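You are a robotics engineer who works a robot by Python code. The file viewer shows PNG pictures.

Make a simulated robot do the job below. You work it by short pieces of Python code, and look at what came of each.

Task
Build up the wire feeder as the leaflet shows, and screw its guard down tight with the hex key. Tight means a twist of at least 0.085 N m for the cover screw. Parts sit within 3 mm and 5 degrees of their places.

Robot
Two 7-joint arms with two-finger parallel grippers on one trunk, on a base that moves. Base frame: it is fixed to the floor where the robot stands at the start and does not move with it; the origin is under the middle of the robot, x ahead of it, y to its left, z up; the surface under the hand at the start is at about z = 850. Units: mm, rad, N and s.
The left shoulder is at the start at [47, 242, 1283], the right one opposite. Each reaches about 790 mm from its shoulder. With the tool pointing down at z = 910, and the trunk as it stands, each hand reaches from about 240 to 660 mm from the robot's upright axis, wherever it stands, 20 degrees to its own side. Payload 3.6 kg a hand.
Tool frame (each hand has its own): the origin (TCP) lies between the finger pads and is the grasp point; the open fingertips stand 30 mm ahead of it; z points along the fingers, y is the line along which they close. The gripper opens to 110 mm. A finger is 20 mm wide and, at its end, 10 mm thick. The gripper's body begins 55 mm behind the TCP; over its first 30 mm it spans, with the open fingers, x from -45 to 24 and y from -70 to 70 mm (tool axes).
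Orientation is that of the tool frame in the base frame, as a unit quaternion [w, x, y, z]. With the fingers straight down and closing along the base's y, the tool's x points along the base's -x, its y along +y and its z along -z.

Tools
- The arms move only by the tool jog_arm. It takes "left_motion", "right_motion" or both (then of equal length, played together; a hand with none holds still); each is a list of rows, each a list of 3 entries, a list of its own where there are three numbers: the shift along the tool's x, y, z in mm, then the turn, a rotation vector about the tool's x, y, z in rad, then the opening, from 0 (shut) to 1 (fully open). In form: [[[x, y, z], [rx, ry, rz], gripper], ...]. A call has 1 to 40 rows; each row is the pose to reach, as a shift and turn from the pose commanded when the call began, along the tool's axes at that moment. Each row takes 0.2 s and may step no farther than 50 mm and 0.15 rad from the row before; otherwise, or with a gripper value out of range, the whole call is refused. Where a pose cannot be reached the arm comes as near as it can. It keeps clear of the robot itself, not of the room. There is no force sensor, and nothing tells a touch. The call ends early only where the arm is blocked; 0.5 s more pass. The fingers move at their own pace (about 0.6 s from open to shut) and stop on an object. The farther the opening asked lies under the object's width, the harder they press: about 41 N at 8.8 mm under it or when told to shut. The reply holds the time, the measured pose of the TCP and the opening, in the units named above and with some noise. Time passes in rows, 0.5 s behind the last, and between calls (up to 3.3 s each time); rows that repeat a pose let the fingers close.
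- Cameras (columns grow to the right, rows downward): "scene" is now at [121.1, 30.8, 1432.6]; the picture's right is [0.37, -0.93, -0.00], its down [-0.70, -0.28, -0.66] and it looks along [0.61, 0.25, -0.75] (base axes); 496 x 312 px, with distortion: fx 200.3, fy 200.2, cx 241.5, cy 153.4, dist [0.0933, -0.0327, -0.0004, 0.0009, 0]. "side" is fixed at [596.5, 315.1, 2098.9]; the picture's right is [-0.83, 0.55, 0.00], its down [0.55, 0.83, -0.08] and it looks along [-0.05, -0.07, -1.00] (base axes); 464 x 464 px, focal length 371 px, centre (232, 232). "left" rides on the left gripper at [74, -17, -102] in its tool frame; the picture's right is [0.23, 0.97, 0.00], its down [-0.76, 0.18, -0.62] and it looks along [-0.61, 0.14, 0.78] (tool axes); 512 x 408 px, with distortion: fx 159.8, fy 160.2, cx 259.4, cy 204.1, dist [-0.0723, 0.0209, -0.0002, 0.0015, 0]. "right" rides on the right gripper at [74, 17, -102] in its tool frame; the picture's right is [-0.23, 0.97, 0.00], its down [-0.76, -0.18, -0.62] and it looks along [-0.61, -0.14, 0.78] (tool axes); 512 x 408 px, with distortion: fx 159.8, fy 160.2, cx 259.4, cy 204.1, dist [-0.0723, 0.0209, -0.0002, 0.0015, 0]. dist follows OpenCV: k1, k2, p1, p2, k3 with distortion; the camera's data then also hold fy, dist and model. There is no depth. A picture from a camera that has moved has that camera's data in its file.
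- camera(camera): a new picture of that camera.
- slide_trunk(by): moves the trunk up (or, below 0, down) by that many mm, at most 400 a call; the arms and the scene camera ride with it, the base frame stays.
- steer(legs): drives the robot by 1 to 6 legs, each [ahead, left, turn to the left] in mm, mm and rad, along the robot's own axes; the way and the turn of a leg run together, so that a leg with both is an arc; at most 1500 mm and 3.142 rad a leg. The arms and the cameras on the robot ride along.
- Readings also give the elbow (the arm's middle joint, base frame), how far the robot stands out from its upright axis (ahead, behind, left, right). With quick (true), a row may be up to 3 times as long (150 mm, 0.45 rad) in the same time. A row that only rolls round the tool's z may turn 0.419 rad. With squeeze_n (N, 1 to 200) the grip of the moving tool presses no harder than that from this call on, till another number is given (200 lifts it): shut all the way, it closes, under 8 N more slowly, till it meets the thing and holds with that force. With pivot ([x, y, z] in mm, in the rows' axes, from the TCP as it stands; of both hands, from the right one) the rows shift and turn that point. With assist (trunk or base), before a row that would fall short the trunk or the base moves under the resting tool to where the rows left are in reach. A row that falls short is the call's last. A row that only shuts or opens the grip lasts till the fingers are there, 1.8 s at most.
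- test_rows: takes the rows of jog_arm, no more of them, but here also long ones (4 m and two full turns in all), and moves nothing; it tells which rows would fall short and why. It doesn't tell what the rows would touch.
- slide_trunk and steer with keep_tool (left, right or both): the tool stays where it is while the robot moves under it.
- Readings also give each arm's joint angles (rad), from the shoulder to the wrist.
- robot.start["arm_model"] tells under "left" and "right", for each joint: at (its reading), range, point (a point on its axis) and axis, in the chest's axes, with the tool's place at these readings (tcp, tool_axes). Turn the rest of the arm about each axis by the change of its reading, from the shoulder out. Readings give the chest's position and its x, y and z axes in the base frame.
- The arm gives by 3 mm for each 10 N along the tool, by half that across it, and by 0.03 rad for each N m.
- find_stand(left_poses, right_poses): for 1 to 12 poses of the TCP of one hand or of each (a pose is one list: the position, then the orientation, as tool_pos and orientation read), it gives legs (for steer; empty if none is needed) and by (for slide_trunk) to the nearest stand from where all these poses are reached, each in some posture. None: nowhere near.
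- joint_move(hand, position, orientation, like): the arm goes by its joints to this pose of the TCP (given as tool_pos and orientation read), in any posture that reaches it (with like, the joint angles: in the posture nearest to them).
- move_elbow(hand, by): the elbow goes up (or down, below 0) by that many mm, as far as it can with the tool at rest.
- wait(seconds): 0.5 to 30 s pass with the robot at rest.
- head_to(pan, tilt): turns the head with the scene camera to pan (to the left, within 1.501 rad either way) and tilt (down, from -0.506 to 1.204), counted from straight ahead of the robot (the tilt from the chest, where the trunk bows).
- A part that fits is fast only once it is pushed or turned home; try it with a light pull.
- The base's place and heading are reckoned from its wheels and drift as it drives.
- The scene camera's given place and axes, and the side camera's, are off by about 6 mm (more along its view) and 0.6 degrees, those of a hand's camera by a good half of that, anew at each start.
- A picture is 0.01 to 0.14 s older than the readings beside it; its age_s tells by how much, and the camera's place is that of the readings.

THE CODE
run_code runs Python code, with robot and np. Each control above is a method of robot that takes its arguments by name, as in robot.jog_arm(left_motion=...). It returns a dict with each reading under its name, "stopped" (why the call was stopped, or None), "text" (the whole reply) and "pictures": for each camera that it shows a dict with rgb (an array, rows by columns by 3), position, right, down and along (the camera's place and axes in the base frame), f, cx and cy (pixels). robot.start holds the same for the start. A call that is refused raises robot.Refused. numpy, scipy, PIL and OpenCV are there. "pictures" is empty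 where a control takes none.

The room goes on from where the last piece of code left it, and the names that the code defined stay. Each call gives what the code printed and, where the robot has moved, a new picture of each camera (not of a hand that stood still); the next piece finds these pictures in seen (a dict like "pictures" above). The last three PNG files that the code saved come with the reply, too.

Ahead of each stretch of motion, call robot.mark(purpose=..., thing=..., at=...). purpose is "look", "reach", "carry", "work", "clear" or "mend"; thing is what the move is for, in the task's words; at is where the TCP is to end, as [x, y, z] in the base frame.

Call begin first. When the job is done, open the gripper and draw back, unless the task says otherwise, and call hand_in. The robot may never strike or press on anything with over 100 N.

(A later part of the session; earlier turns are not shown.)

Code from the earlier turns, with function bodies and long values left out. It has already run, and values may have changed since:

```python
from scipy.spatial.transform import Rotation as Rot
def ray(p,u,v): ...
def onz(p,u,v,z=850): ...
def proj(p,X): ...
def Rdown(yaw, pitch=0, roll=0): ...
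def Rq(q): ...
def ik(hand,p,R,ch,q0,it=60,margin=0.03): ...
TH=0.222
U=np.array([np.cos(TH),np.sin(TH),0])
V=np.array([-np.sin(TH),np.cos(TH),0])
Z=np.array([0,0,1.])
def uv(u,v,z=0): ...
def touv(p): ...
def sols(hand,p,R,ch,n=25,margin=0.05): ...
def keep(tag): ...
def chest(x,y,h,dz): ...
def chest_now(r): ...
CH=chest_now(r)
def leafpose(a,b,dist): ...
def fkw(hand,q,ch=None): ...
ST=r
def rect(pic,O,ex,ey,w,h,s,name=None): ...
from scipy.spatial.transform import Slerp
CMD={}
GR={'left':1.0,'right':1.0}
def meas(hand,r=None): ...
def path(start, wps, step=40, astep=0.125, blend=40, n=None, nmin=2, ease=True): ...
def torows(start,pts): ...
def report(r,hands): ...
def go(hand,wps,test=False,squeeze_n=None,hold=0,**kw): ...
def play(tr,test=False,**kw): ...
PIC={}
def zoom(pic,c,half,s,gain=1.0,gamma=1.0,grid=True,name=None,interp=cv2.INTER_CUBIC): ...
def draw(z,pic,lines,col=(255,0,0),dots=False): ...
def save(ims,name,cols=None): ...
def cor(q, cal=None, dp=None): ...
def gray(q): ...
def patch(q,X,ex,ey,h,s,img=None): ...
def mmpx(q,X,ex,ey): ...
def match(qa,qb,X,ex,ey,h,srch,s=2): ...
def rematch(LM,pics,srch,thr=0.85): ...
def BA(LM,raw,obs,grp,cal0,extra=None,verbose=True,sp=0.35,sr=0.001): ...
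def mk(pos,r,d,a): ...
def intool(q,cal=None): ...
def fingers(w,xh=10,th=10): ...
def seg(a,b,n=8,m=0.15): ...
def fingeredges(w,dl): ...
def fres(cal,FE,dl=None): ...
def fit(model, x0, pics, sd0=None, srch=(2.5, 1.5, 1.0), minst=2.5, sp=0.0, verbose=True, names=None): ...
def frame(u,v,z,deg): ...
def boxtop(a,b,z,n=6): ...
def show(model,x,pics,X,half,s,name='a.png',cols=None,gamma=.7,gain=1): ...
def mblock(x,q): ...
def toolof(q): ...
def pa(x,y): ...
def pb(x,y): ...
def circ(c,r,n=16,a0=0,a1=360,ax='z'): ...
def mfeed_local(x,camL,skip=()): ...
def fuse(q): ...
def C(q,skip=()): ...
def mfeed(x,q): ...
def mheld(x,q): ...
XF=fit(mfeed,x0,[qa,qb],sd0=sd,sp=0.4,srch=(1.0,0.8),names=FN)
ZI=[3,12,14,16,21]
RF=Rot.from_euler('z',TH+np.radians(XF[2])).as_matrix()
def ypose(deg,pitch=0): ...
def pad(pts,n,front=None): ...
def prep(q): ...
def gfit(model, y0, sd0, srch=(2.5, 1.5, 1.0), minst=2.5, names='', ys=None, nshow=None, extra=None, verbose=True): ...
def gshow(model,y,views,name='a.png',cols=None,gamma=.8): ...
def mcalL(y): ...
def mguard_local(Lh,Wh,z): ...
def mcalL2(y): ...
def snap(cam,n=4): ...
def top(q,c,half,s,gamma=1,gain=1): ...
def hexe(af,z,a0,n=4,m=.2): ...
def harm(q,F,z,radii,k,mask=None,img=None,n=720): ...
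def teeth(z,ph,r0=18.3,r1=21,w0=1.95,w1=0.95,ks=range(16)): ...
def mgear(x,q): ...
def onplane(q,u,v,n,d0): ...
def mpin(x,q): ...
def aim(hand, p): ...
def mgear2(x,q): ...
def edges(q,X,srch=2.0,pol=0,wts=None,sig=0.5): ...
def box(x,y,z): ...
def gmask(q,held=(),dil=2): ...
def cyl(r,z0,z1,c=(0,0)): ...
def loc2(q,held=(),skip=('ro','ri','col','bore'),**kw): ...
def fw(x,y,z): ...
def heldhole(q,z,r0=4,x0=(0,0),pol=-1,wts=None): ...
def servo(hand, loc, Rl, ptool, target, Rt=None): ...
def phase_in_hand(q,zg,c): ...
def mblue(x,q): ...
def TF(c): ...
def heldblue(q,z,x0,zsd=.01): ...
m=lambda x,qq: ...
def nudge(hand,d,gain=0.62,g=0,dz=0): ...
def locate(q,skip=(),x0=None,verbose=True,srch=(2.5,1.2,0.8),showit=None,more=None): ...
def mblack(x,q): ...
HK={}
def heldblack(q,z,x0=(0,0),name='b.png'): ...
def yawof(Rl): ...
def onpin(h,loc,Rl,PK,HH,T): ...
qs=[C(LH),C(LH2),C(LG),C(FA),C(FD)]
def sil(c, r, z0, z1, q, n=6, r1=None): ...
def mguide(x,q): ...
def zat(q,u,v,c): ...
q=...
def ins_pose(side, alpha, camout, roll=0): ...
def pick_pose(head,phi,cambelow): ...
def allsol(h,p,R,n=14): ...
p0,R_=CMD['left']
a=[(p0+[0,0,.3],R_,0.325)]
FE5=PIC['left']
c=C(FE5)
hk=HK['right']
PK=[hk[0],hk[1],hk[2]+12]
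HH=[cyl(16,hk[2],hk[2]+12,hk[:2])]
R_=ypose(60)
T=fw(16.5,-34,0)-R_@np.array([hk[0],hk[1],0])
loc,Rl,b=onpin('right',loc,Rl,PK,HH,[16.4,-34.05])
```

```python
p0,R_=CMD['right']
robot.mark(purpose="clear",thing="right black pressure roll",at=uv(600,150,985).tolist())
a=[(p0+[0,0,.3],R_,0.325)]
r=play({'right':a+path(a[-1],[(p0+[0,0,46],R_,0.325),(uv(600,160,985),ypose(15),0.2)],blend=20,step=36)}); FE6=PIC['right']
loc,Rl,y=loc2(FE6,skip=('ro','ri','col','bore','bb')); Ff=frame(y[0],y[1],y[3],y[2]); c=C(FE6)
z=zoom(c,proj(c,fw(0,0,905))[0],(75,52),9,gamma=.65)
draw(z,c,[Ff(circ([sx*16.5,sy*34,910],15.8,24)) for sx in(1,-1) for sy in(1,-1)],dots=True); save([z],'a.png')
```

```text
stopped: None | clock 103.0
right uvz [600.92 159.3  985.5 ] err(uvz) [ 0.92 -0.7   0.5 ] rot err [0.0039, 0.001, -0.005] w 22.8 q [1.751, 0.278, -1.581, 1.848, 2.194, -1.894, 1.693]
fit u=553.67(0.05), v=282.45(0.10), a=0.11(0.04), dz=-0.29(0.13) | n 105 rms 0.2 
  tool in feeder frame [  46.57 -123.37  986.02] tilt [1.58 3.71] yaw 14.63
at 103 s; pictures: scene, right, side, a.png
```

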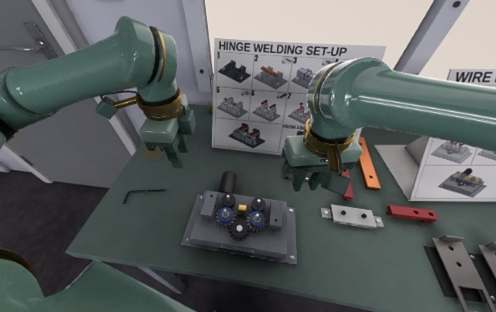

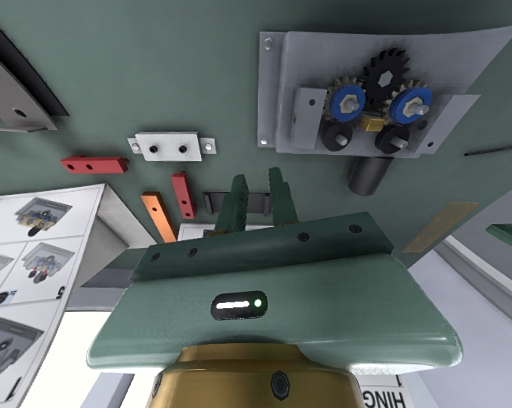

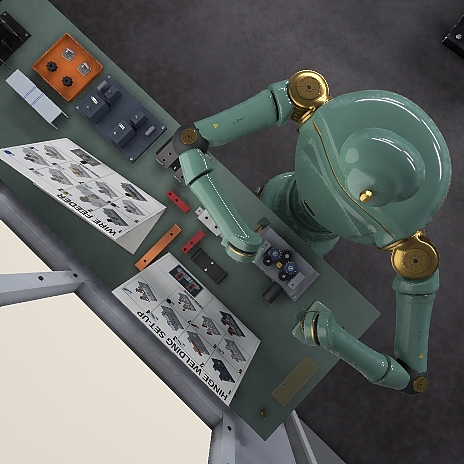

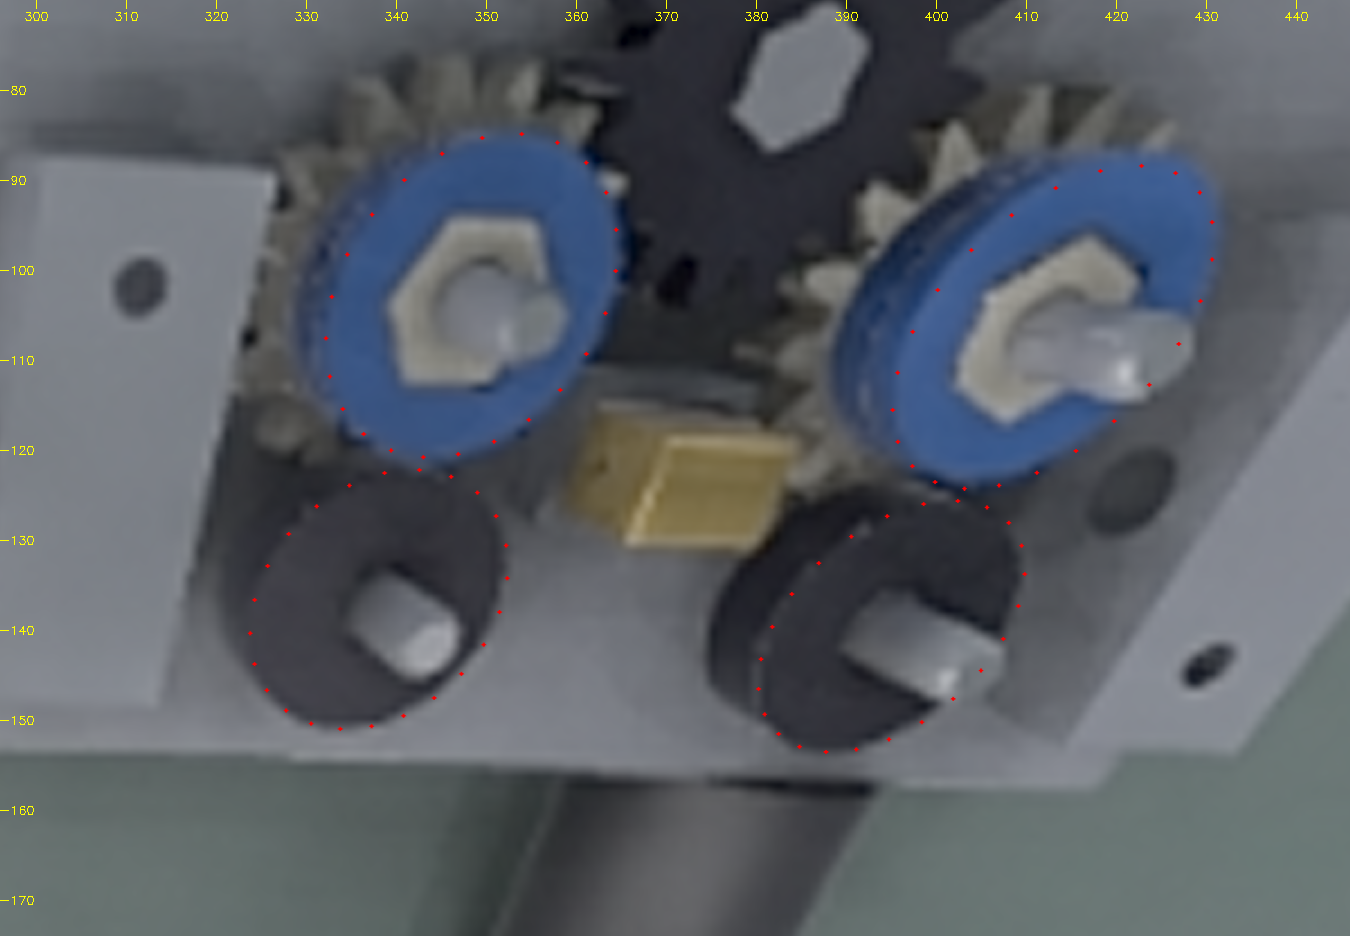

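```python
PHI=np.radians(62)
def gpose(c,head,wK=0.0,clear=1.3):
    R=pick_pose(np.radians(head),PHI,False); h=np.array([np.cos(TH+np.radians(head)),np.sin(TH+np.radians(head)),0])
    K=uv(c[0],c[1],850+clear)-wK*h; return K-30*R[:,2]+10*R[:,0],R,h
G1=(927.6,575.3); G2=(949,463.6)
pg,Rg,hg=gpose(G1,0); print(touv(pg),Rg[:,0],Rg[:,2])
def simulate(h,pts,q0=None,every=3):
    q=np.array(ST[h+'_joint angles'] if q0 is None else q0)
    for i,(p,R,g) in enumerate(pts):
        q,e,er,P=ik(h,p,R,CH,q)
        if i%every==0 or i==len(pts)-1 or e>2: print(i,touv(p).round(),q,round(e,1),round(er,3),'elb',touv(P[3]).round())
    return q
Ri=ins_pose(1,np.pi/2-PHI,False); Ri=Rot.from_euler('z',np.radians(XF[2])).as_matrix()@Ri
ptip=Rg.T@(uv(*G1,900)-pg); print('tip in tool',ptip)
pi0=fw(0,85+25,904)-Ri@ptip; pi1=fw(0,85-19,904)-Ri@ptip; print(touv(pi0),touv(pi1))
w=[(pg-45*hg+45*Z,Rg,0.28),(pg,Rg,0.28),(pg-30*hg+70*Z,Rg,0),(pi0+60*Z+20*V,Ri,0),(pi0,Ri,0),(pi1,Ri,0)]
pts=path((*CMD['left'],GR['left']),w,step=45,astep=.14,blend=10); print(len(pts)); simulate('left',pts)
t=robot.test_rows(left_motion=torows(CMD['left'],pts[:40])); print(t['text'])
```

```text
[905.81 575.3  874.21] [0.46 0.1  0.88] [ 0.86  0.19 -0.47]
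tip in tool [33.   -0.    7.14]
[552.76 418.11 925.79] [552.87 374.11 925.79]
37
0 [ 628.  435. 1002.] [ 1.27  1.05 -0.96  2.29  2.43 -2.43  0.78] 0.0 0.0 elb [ 546.  695. 1108.]
3 [679. 466. 984.] [ 1.12  1.02 -0.88  2.25  2.2  -2.61  0.44] 0.0 0.0 elb [ 539.  693. 1083.]
6 [730. 497. 966.] [ 0.73  0.89 -0.5   2.21  1.68 -2.62 -0.21] 0.0 0.0 elb [ 509.  679. 1011.]
9 [781. 527. 948.] [ 0.49  0.87 -0.32  2.14  0.98 -2.   -1.12] 0.0 0.0 elb [470. 686. 984.]
12 [832. 558. 929.] [ 0.41  1.04 -0.39  1.98  0.61 -1.29 -1.62] 0.0 0.0 elb [ 452.  722. 1016.]
15 [900. 575. 880.] [ 0.53  0.95 -0.53  1.58  0.39 -0.77 -1.98] 0.0 0.0 elb [ 473.  699. 1002.]
18 [854. 566. 947.] [ 0.53  1.18 -0.51  1.9   0.69 -1.01 -1.99] 0.0 0.0 elb [ 459.  741. 1058.]
21 [791. 539. 955.] [ 0.64  1.31 -0.61  2.09  1.09 -1.28 -2.22] 0.0 0.0 elb [ 458.  755. 1096.]
24 [729. 513. 963.] [ 0.8   1.28 -0.68  2.23  1.47 -1.73 -2.32] 0.0 0.0 elb [ 471.  749. 1100.]
27 [667. 487. 971.] [ 1.03  1.18 -0.86  2.34  1.93 -2.27 -2.16] 0.0 0.0 elb [ 506.  726. 1096.]
30 [605. 460. 979.] [ 1.43  1.04 -1.28  2.41  2.49 -2.67 -1.81] 0.0 0.0 elb [ 555.  689. 1125.]
33 [553. 432. 966.] [ 1.62  0.81 -1.61  2.42  2.74 -2.72 -1.67] 0.0 0.0 elb [ 602.  628. 1144.]
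36 [553. 374. 926.] [ 1.49  0.59 -1.62  2.26  2.63 -2.71 -1.62] 0.0 0.0 elb [ 620.  566. 1106.]
left hand would fall short: row 33, 34, 35, 36, 37 (row 33: joint 4 at its end (1 is at the shoulder); short by 14.0 mm and 3.089 rad; another posture of the arm reaches the last pose; with assist the robot looks for a place from which the rows are in reach)
at 103 s; pictures: scene, side
```

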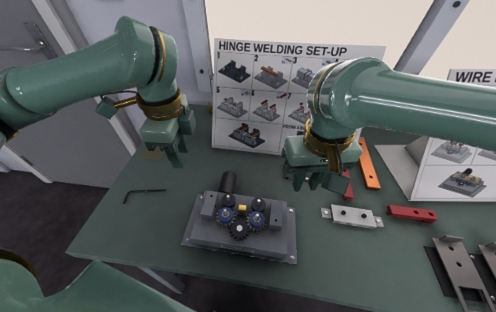

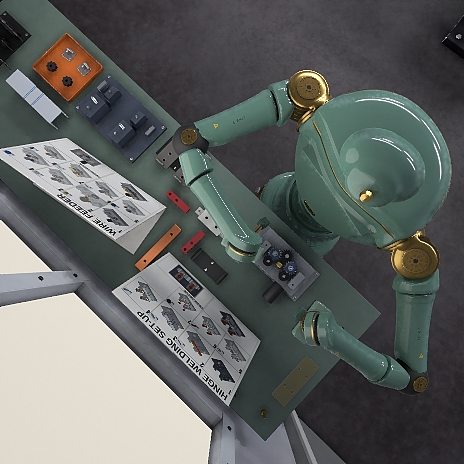

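```python
def torows(start,pts):
    p0,R0=start[0],start[1]; rows=[]; prev=np.zeros(3)
    for p,R,g in pts:
        rv=Rot.from_matrix(R0.T@R).as_rotvec(); n=np.linalg.norm(rv)
        if n>1e-6: rv=min([rv*(n+2*np.pi*k)/n for k in(-2,-1,0,1)],key=lambda a:np.linalg.norm(a-prev))
        prev=rv; rows.append([(R0.T@(p-p0)).round(3).tolist(),rv.round(5).tolist(),round(float(np.clip(g,0,1)),4)])
    return rows
print(robot.test_rows(left_motion=torows(CMD['left'],pts))['text'])
w=[(pg-45*hg+45*Z,Rg,0.28),(pg,Rg,0.28),(pg-30*hg+70*Z,Rg,0),(pi0+45*Z+40*U,Ri,0),(pi0,Ri,0),(pi1,Ri,0)]
pts=path((*CMD['left'],GR['left']),w,step=45,astep=.14,blend=10); print(len(pts))
print(robot.test_rows(left_motion=torows(CMD['left'],pts))['text'])
```

```text
every row is in reach
36
every row is in reach
at 103 s; pictures: scene, side
```

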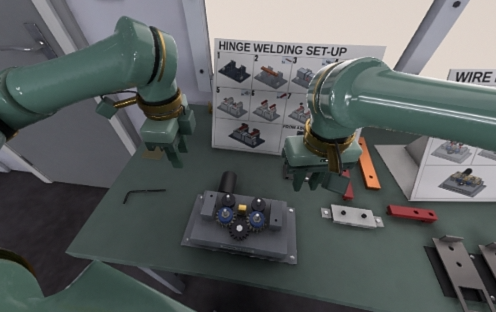

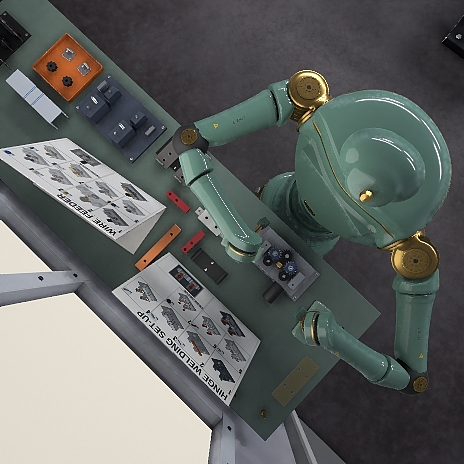

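```python
print([touv(onz(C(FE6),*p,878)) for p in[(153.7,149),(183,149)]])
robot.mark(purpose="reach",thing="first guide tube",at=pg.tolist())
pl=path((*CMD['left'],GR['left']),[(uv(740,530,990),Slerp([0,1],Rot.from_matrix([CMD['left'][1],Rg]))(0.55).as_matrix(),0.28),(pg-30*hg+32*Z,Rg,0.28)],blend=80)
pr=path((*CMD['right'],GR['right']),[(uv(607,30,965),ypose(0),0.2)],n=len(pl))
r=play({'left':pl,'right':pr})
GA=PIC['left']; q=C(GA); q['mask']=gmask(GA,dil=1); print(touv(q['ftool'][0]),touv(q['position']))
x0=[*G1,900,2.2,862,8,4.75,889]
show(mguide,x0,[q],uv(*G1,875),50,10)
```

```text
[array([600.21,  14.04, 878.  ]), array([600.07,  55.93, 878.  ])]
stopped: None | clock 106.9
left uvz [874.24 574.92 903.5 ] err(uvz) [-1.57 -0.38 -2.71] rot err [0.0007, 0.0017, -0.0016] w 30.9 q [0.644, 1.166, -0.778, 1.751, 0.37, -0.833, -1.676]
right uvz [607.52  30.48 966.2 ] err(uvz) [0.52 0.48 1.2 ] rot err [-0.002, -0.0002, 0.0024] w 22.8 q [1.709, 0.639, -1.595, 1.934, 2.138, -1.871, 1.66]
[875.19 574.72 903.94] [ 819.57  590.48 1022.59]
at 107 s; pictures: scene, right, left, side, a.png
```

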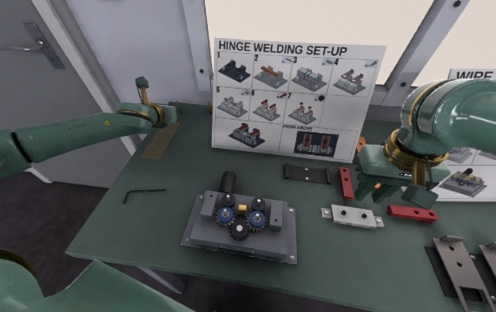

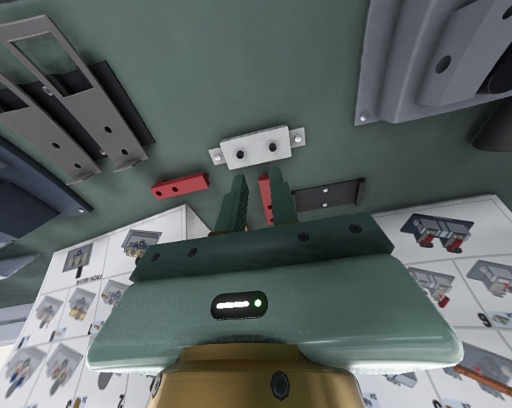

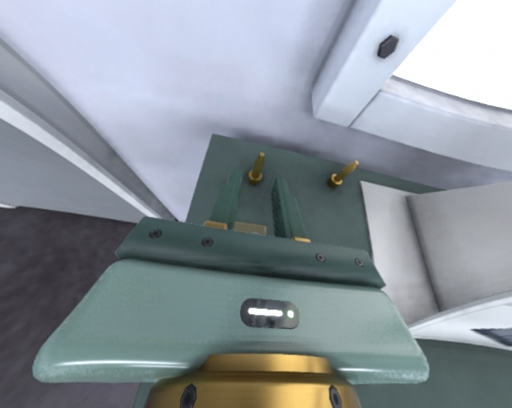

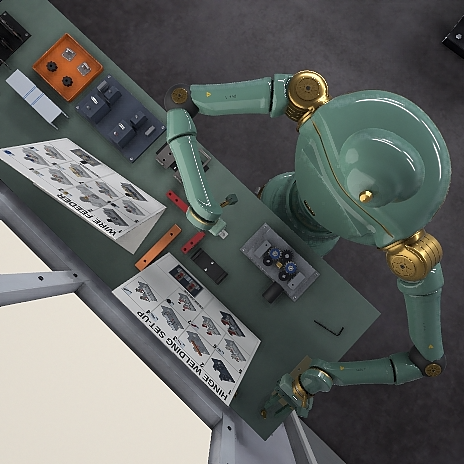

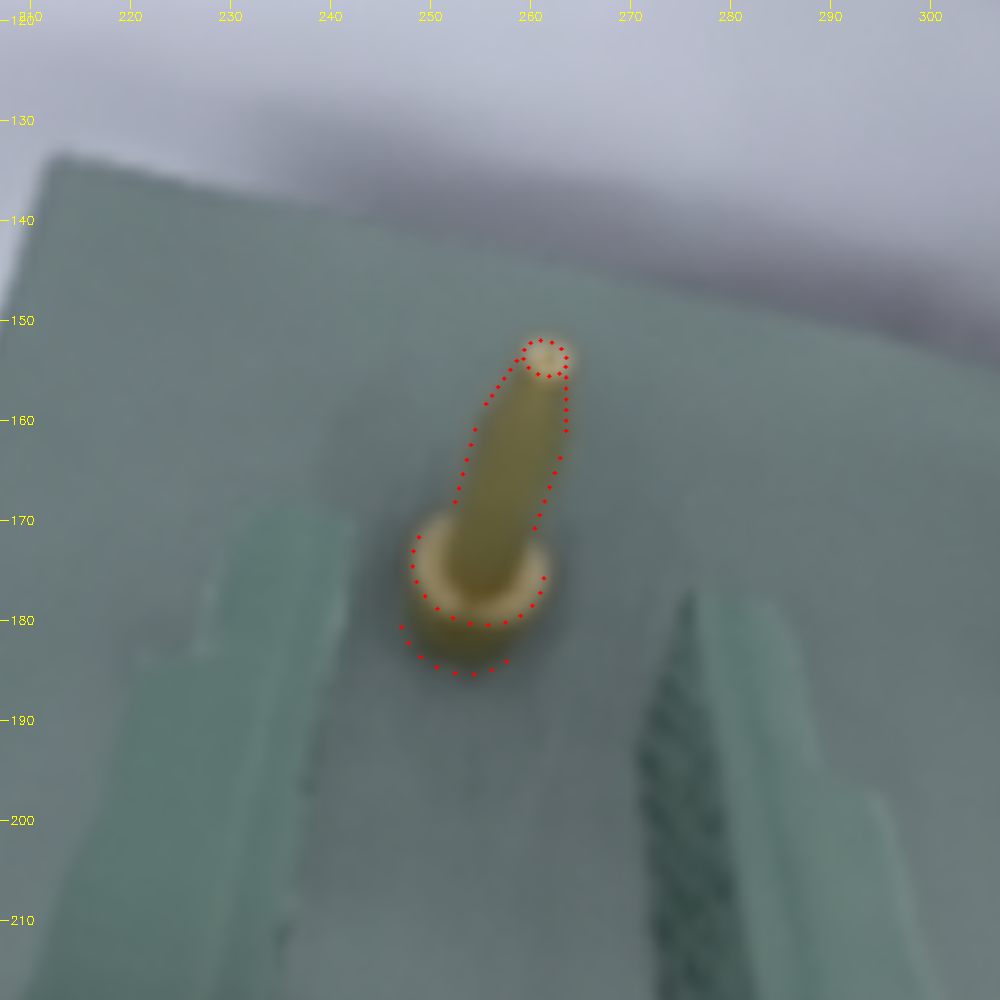

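```python
def fitguide(q,c,srch=(1.5,1,.8)):
    qq=C(q); qq['mask']=gmask(q,dil=1)
    return fit(mguide,[*c,900,2.2,862,8,4.75,889],[qq],sd0=[4,4,.6,.3,.3,.2,.3,2],srch=srch,names='u v zt rt zh rh rs zc'),qq
x,q=fitguide(GA,G1); x2,_=fitguide(GA,G2,(3,1.5,1))
pg,Rg,hg=gpose(x[:2],0,clear=1.7)
r=go('left',[(aim('left',pg),Rg,0.24)],step=12)
GB=PIC['left']; x,q=fitguide(GB,x[:2]); p,R=q['ftool']; print('corner',touv(p+30*R[:,2]-10*R[:,0]),'axis in tool',R.T@(uv(x[0],x[1],856)-p))
show(mguide,x,[q],uv(*G1,875),40,12)
```

```text
fit u=928.35(0.38), v=574.95(0.08), zt=899.20(0.46), rt=2.21(0.09), zh=861.29(0.61), rh=8.01(0.13), rs=4.66(0.10), zc=887.49(1.05) | n 56 rms 0.17 
fit u=949.16(0.29), v=463.22(0.28), zt=898.97(0.31), rt=2.16(0.12), zh=860.70(0.40), rh=8.01(0.15), rs=4.69(0.11), zc=888.73(0.95) | n 58 rms 0.17 
stopped: None | clock 108.7
left uvz [906.23 576.31 876.4 ] err(uvz) [-0.94  0.78 -0.49] rot err [-0.0008, 0.006, 0.0001] w 26.4 q [0.712, 1.049, -0.82, 1.548, 0.333, -0.724, -1.768]
fit u=928.83(0.25), v=575.63(0.07), zt=899.48(0.34), rt=2.17(0.08), zh=861.80(0.34), rh=8.13(0.13), rs=4.87(0.10), zc=887.11(0.88) | n 54 rms 0.21 
corner [929.17 576.24 853.37] axis in tool [-7.85  0.61 28.45]
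at 109 s; pictures: scene, left, side, a.png
```

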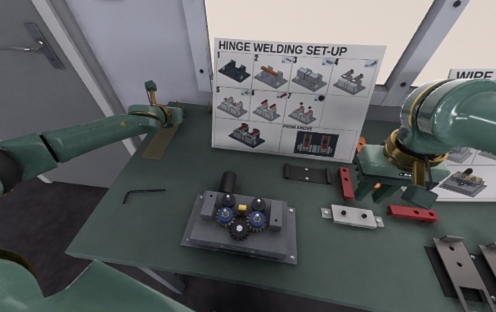

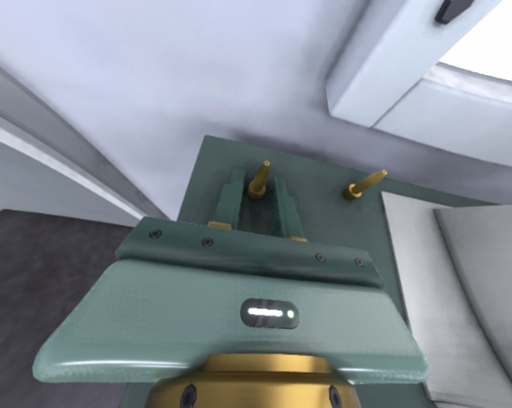

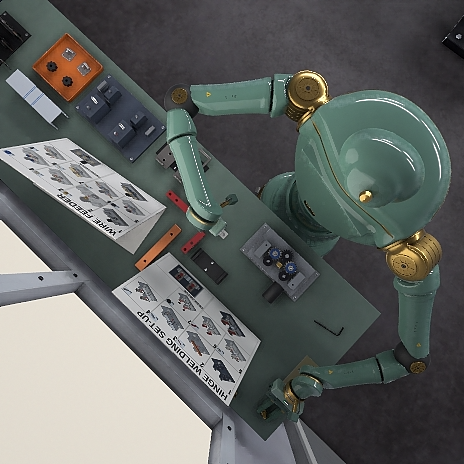

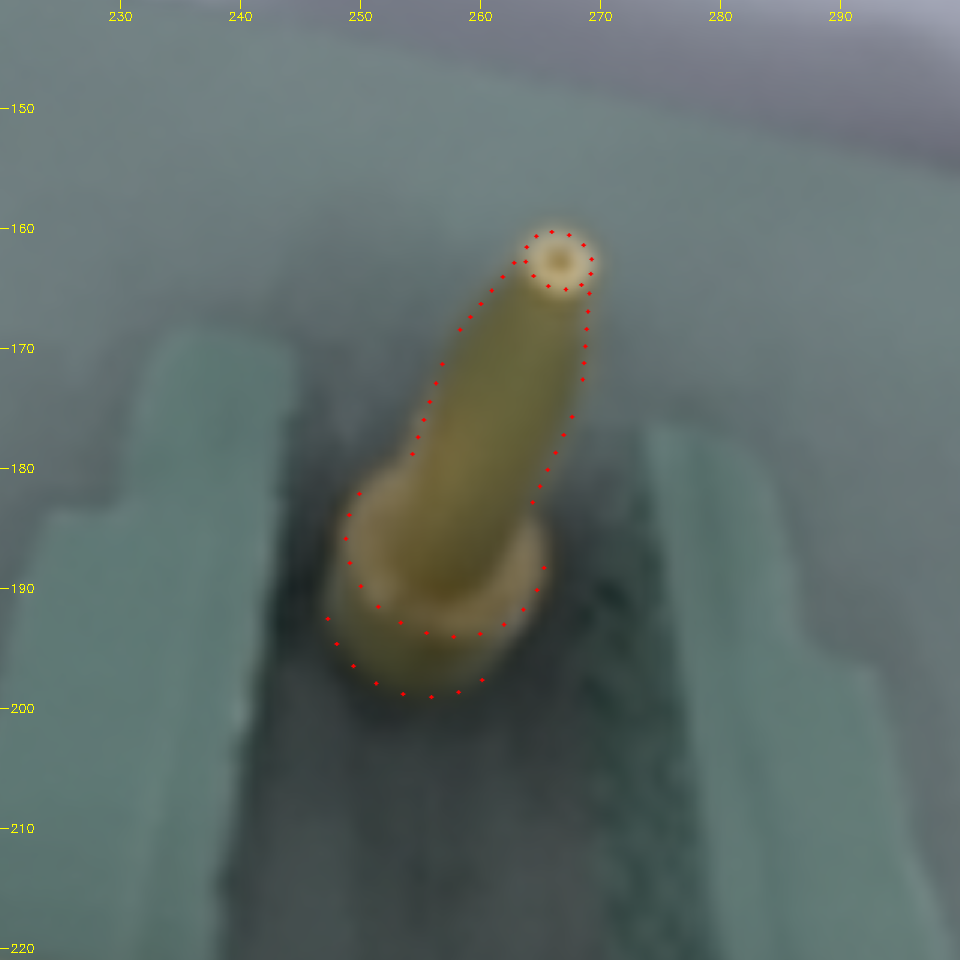

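```python
p0,R_=CMD['left']; p=p0+uv(0.2,-0.4,-1.6)
r=play({'left':[(p,R_,0.24),(p,R_,0)]},squeeze_n=25)
GC=PIC['left']; x,q=fitguide(GC,x[:2]); p,R=q['ftool']; print('corner',touv(p+30*R[:,2]-10*R[:,0]),'axis in tool',R.T@(uv(x[0],x[1],856)-p))
def inhand_guide(x,q):
    p,R=q['ftool']; return R.T@(uv(x[0],x[1],850)-p),R.T@Z
GH=inhand_guide(x,q); print(GH)
show(mguide,x,[q],uv(*G1,875),40,12)
```

```text
stopped: None | clock 109.9
left uvz [907.45 574.9  875.2 ] err(uvz) [ 0.08 -0.22 -0.09] rot err [0.0021, -0.0016, -0.0035] w 14.6 q [0.707, 1.045, -0.817, 1.546, 0.316, -0.719, -1.759]
fit u=928.48(0.37), v=574.90(0.10), zt=899.41(0.46), rt=2.19(0.08), zh=862.00(0.30), rh=7.86(0.26), rs=5.02(0.17), zc=887.06(1.10) | n 35 rms 0.21 
corner [929.4  575.21 851.92] axis in tool [-6.82  0.3  27.28]
(array([-12.12,   0.31,  30.09]), array([ 0.88, -0.  , -0.47]))
at 110 s; pictures: scene, left, side, a.png
```

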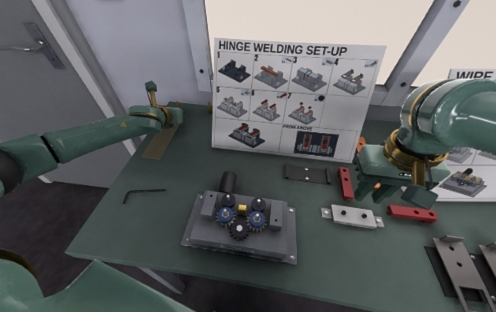

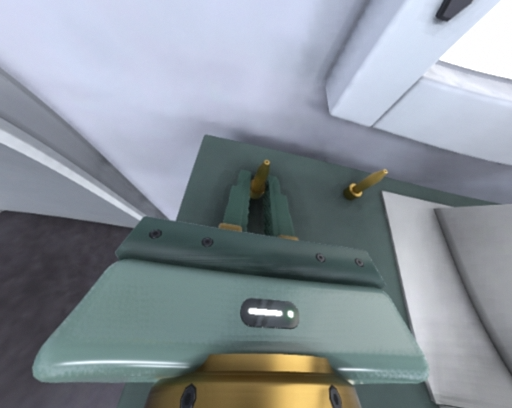

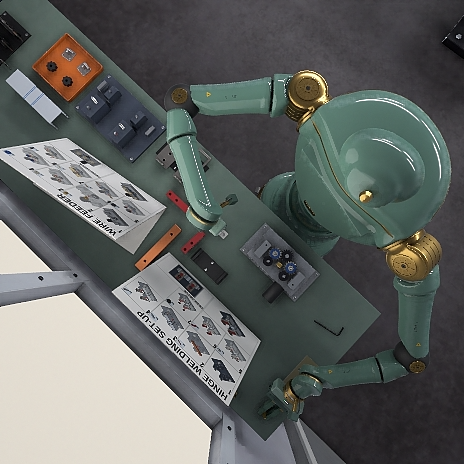

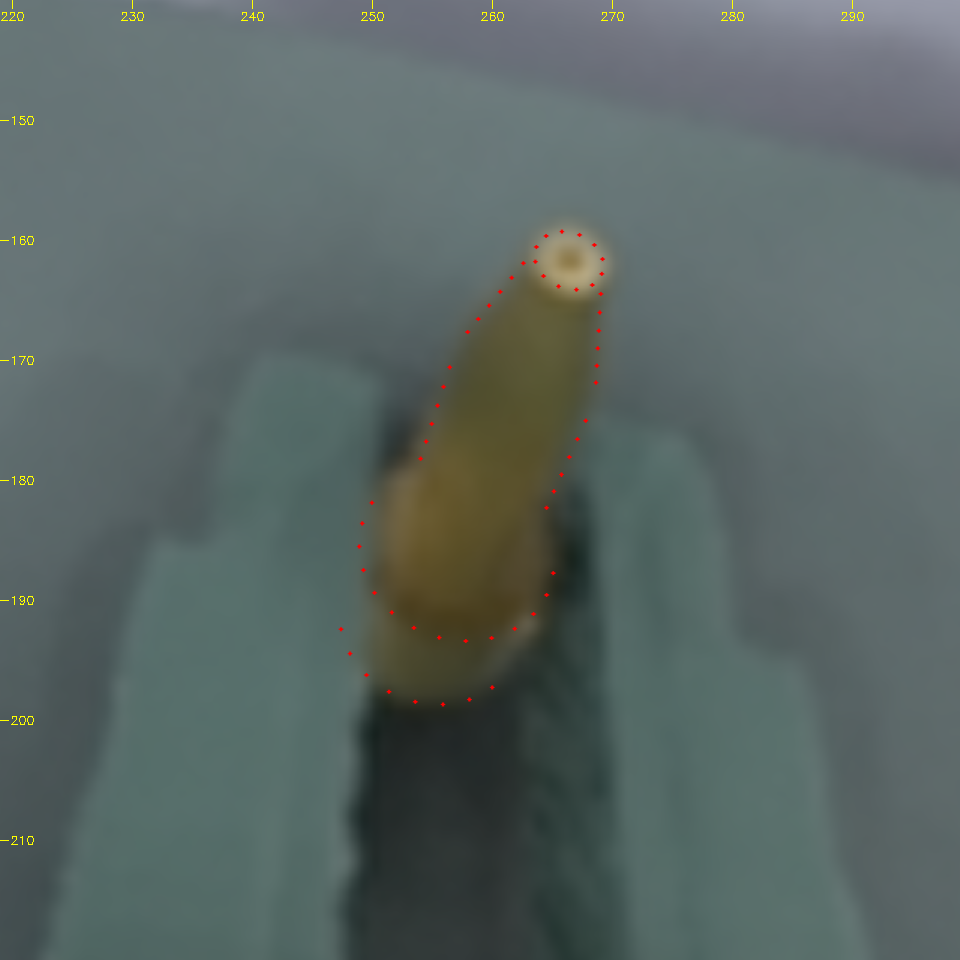

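```python
gb,gd=GH; ptip=gb+50*gd
def ins_for(side,gd):
    al=np.arctan2(-gd[2],gd[0]); return RF@Rot.from_euler('z',-TH).as_matrix()@ins_pose(side,al,False)
Ri=ins_for(1,gd); print(touv(Ri@gd))
pi0=fw(0,85+20-1.7,904)-Ri@ptip
robot.mark(purpose="carry",thing="first guide tube",at=(fw(0,66,904)-Ri@ptip).tolist())
p0,R_=CMD['left']
w=[(p0-25*hg+70*Z,R_,0),(pi0+48*Z+45*U+10*V,Ri,0),(pi0,Ri,0)]
t=go('left',w,test=True,blend=35)
if 'every row' in t['text']:
    r=go('left',w,blend=35)
    HU=[np.r_[circ([0,0,0],8.5,12)@np.c_[np.cross([0,1,0],gd),[0,1,0],gd].T+gb,circ([0,0,50],3,12)@np.c_[np.cross([0,1,0],gd),[0,1,0],gd].T+gb]]
    loc,Rl,y=loc2(PIC['left'],HU,showit='a.png',srch=(3.5,1.5,1)); print('tip at',loc+Rl@ptip,'axis',Rl@gd)
    t=intool(PIC['left']); z=zoom(t,(260,175),36,14,gamma=.8); Bm=np.c_[np.cross([0,1,0],gd),[0,1,0],gd]
    draw(z,t,[circ([0,0,50],2.2,12)@Bm.T+gb,circ([0,0,12],8,16)@Bm.T+gb],dots=True); save([z],'b.png')
```

```text
[ 0. -1.  0.]
every row is in reach
stopped: None | clock 114.9
left uvz [551.79 410.79 925.8 ] err(uvz) [-1.21 -0.04  0.89] rot err [0.0013, 0.0036, -0.0029] w 14.6 q [1.681, 0.698, -1.84, 2.347, 2.367, -2.344, -1.932]
fit u=552.95(0.08), v=281.83(0.08), a=0.09(0.07), dz=0.96(0.10) | n 54 rms 0.32 
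  tool in feeder frame [ -1.15 129.39 924.92] tilt [ -3.23 470.51] yaw 89.8
tip at [ -1.49 104.24 903.95] axis [ 0. -1. -0.]
at 115 s; pictures: scene, left, side, a.png, b.png
```

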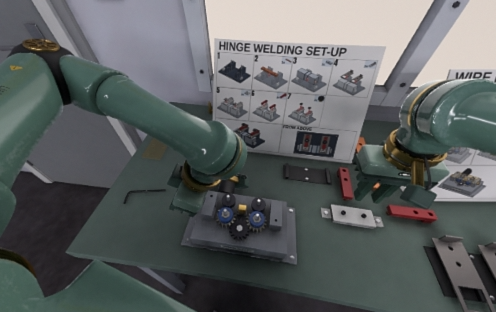

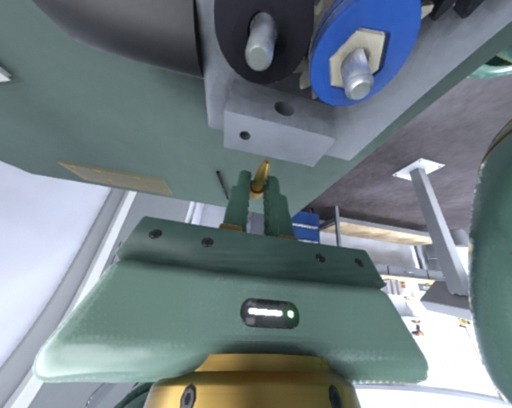

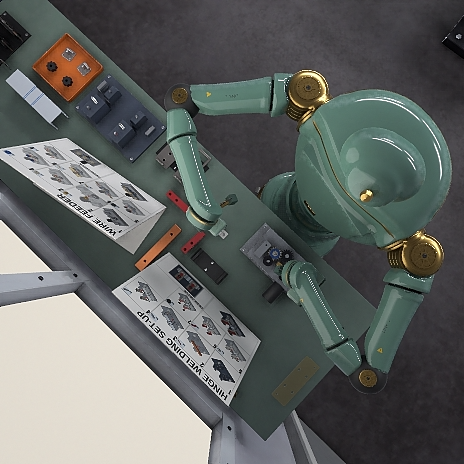

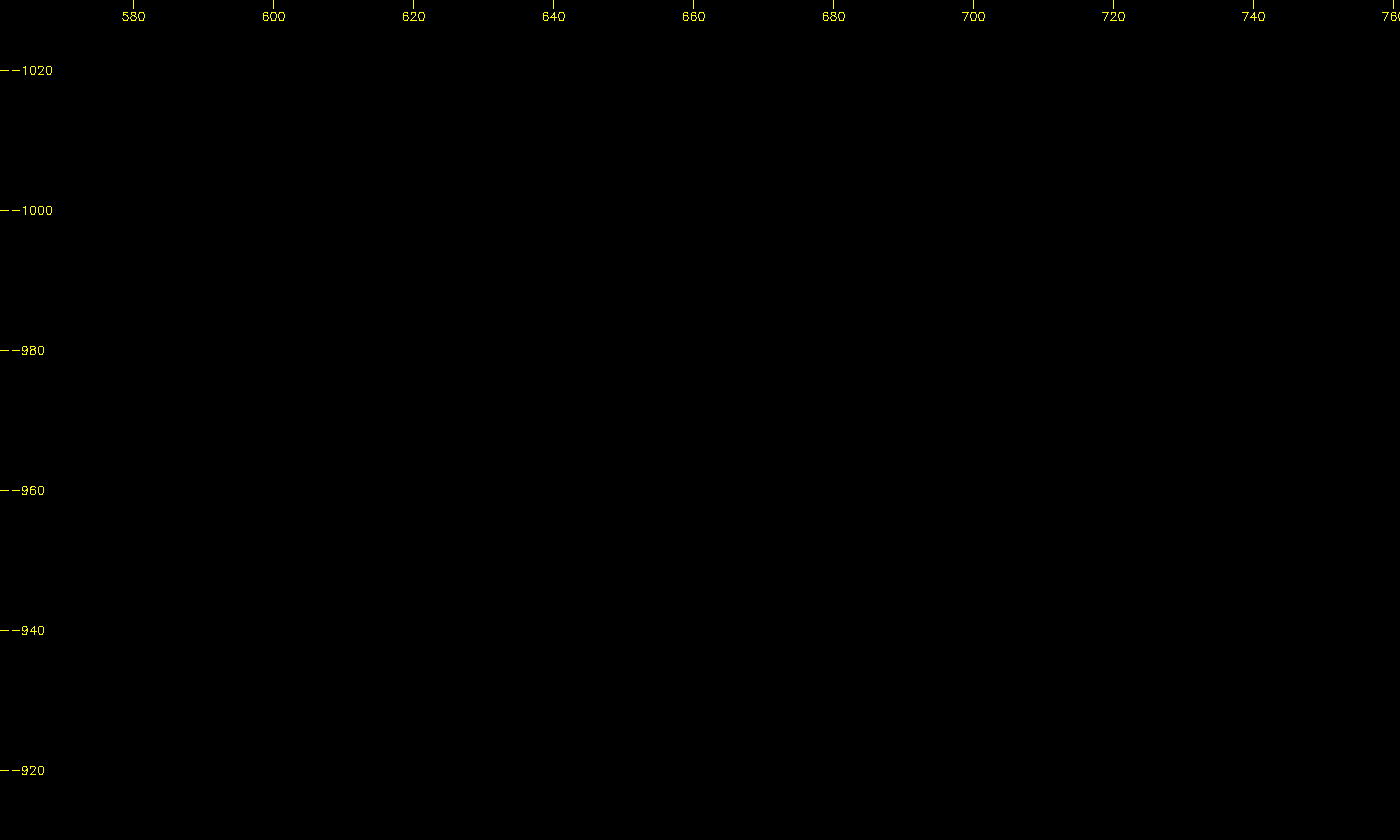

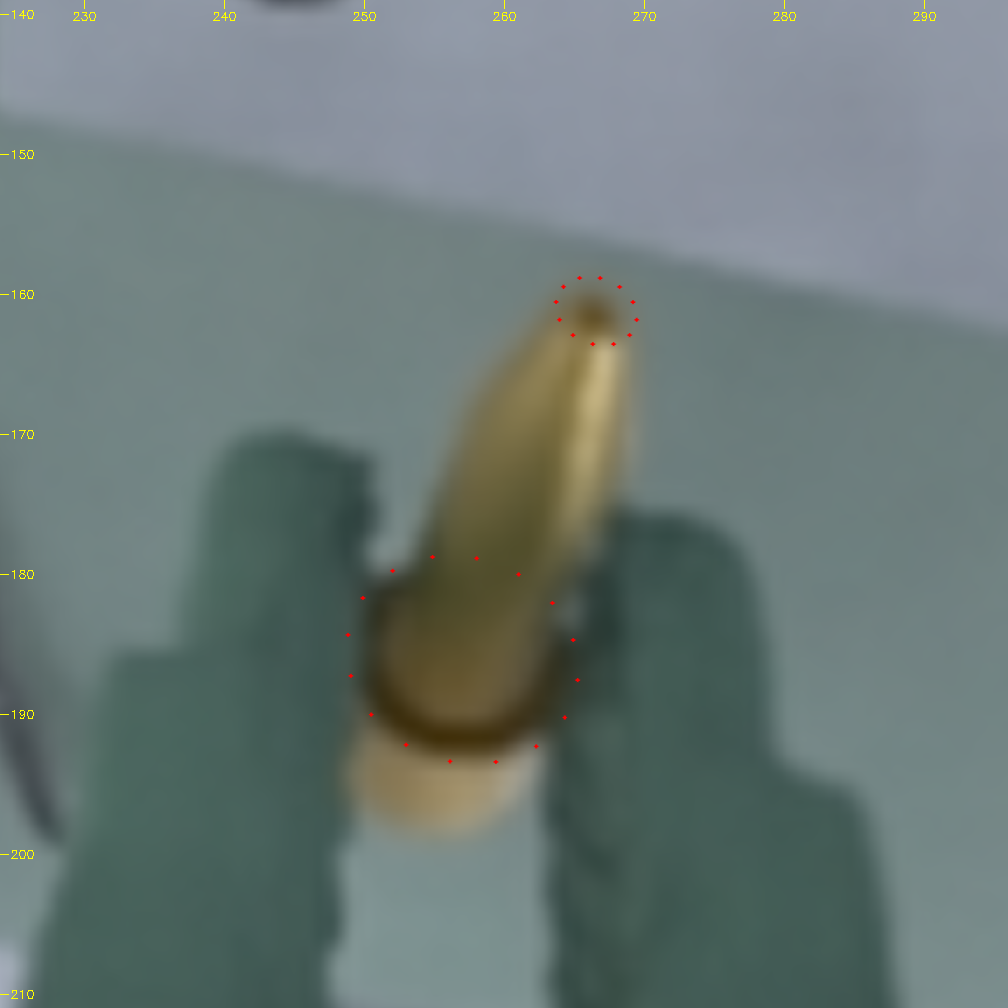

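```python
def showloc(q,y,X,half=(100,60),s=7,name='a.png',skip=('ro','ri','col'),extra=()):
    c=C(q,skip); x=XF.copy(); x[:3]=y[:3]; x[ZI]+=y[3]; F=frame(y[0],y[1],y[3],y[2])
    z=zoom(c,proj(c,F(X))[0],half,s,gamma=.8); draw(z,c,[m[0] for m in mfeed(x,c) if ((m[0]-c['position'])@c['along']).min()>30],dots=True)
    draw(z,c,[F(e) for e in extra],col=(0,255,255),dots=True); save([z],name)
loc,Rl,y=loc2(PIC['left'],HU,skip=('ro','ri','col','boreR','bfR','bbR','biR','boR','holeR','pinFR','pinBR'),srch=(2,1.5,1),x0=y); print('tip at',loc+Rl@ptip)
def edge_y(loc,Rl):
    a=loc+Rl@[10,0,0]; d=Rl[:,2]; return (a+d*(916-a[2])/d[2])[1]
print('finger edge ahead of tip by',abs(edge_y(loc,Rl))-abs((loc+Rl@ptip)[1]))
SKL=('ro','ri','col','boreR','bfR','bbR','biR','boR','holeR','pinFR','pinBR')
p,R_=servo('left',loc,Rl,ptip,[0,81,904])
r=go('left',[(p+RF@[0,14,0],R_,0),(p,R_,0)],step=6,blend=4)
loc,Rl,y=loc2(PIC['left'],HU,skip=SKL,x0=y); print('tip at',loc+Rl@ptip,'edge',edge_y(loc,Rl))
showloc(PIC['left'],y,[0,80,910])
```

```text
fit u=552.81(0.09), v=282.19(0.07), a=-0.01(0.08), dz=0.68(0.08) | n 67 rms 0.21 
  tool in feeder frame [ -1.25 129.02 925.2 ] tilt [ -4.09 470.5 ] yaw 89.9
tip at [ -1.55 103.87 904.23]
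finger edge ahead of tip by 18.723272802963493
  move by [  1.55 -22.87  -0.23] turn [0. 0. 0.]
stopped: None | clock 116.3
left uvz [553.57 387.32 924.2 ] err(uvz) [-1.04 -0.64 -0.48] rot err [-0.0005, 0.0044, -0.0013] w 14.6 q [1.682, 0.611, -1.833, 2.286, 2.384, -2.327, -1.918]
fit u=553.13(0.11), v=281.93(0.17), a=-0.03(0.09), dz=0.35(0.15) | n 52 rms 0.19 
  tool in feeder frame [  0.9  104.76 923.99] tilt [ -4.23 469.46] yaw 89.9
tip at [  0.61  79.59 903.04] edge 97.68334862781049
at 116 s; pictures: scene, left, side, a.png
```

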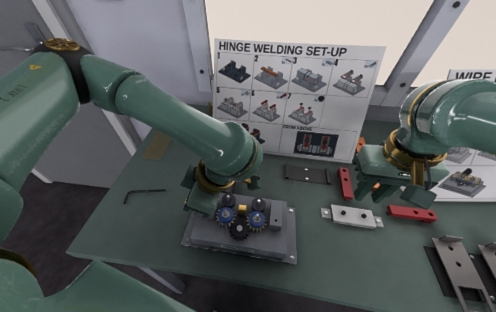

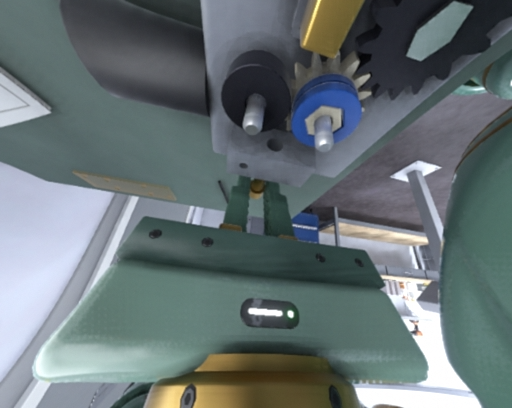

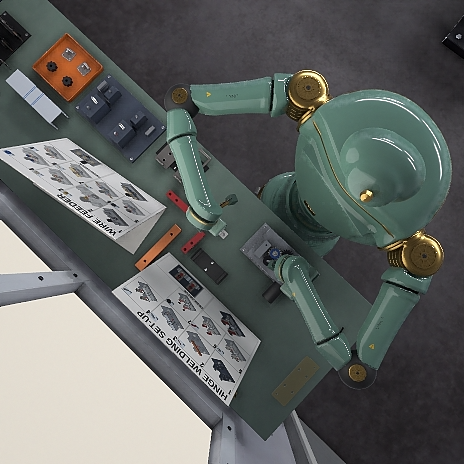

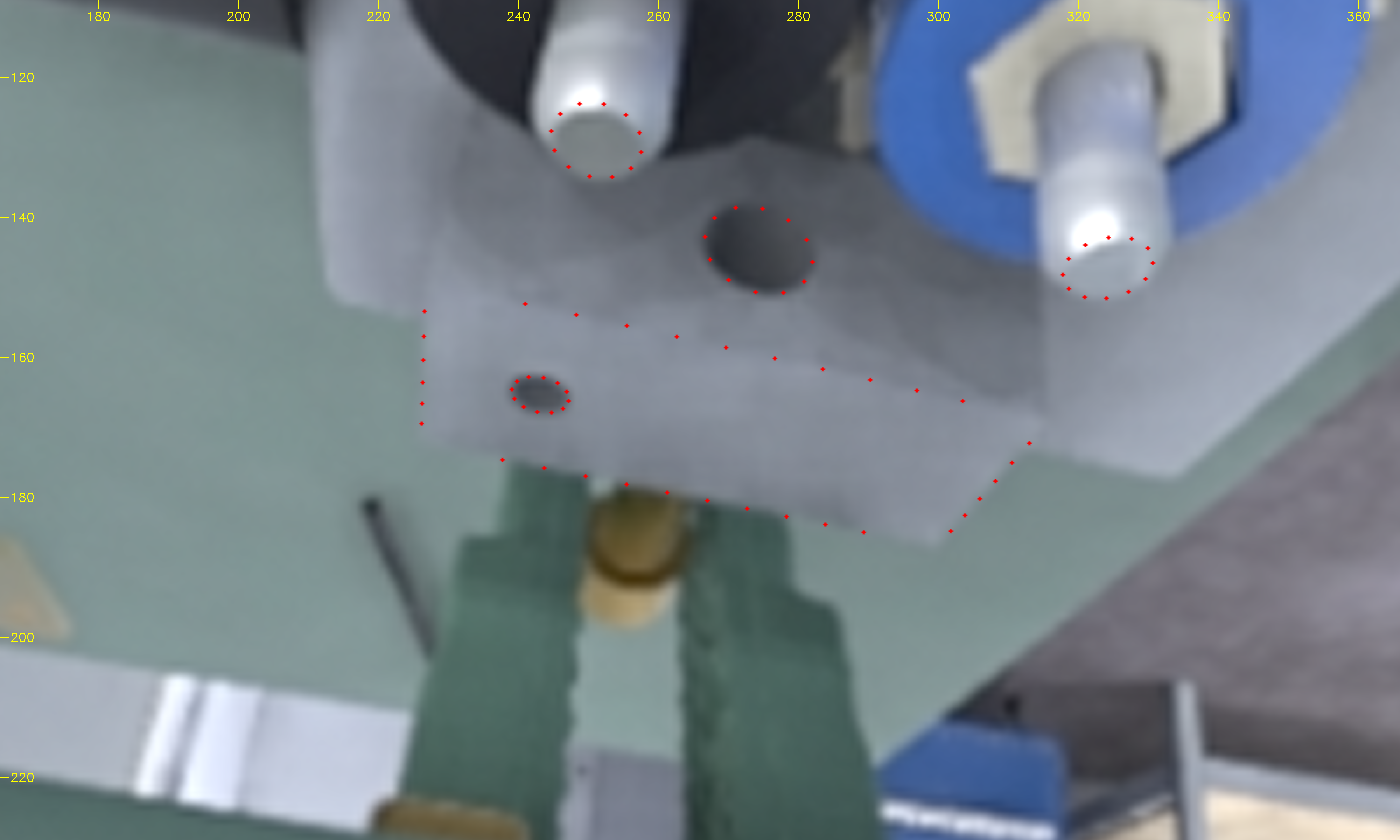

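```python
b=loc+Rl@ptip; e=edge_y(loc,Rl)
p,R_=servo('left',loc,Rl,ptip,[0.1,b[1]-(e-85.8),903.8])
r=go('left',[(p+RF@[0,8,0],R_,0),(p,R_,0)],step=4,blend=2)
loc,Rl,y=loc2(PIC['left'],HU,skip=SKL,x0=y); print('tip at',loc+Rl@ptip,'edge',edge_y(loc,Rl))
showloc(PIC['left'],y,[0,80,910],half=(60,40),s=11)
```

```text
move by [ -0.51 -11.88   0.76] turn [0. 0. 0.]
stopped: None | clock 117.7
left uvz [552.33 376.84 925.3 ] err(uvz) [-1.8   0.76 -0.14] rot err [0.0019, 0.0074, -0.0007] w 14.6 q [1.688, 0.572, -1.831, 2.262, 2.398, -2.318, -1.913]
fit u=552.67(0.14), v=281.40(0.22), a=0.00(0.10), dz=0.05(0.18) | n 43 rms 0.22 
  tool in feeder frame [  0.5   94.88 924.9 ] tilt [ -6.08 471.58] yaw 89.82
tip at [  0.15  69.76 903.9 ] edge 88.29721068896816
at 118 s; pictures: scene, left, side, a.png
```

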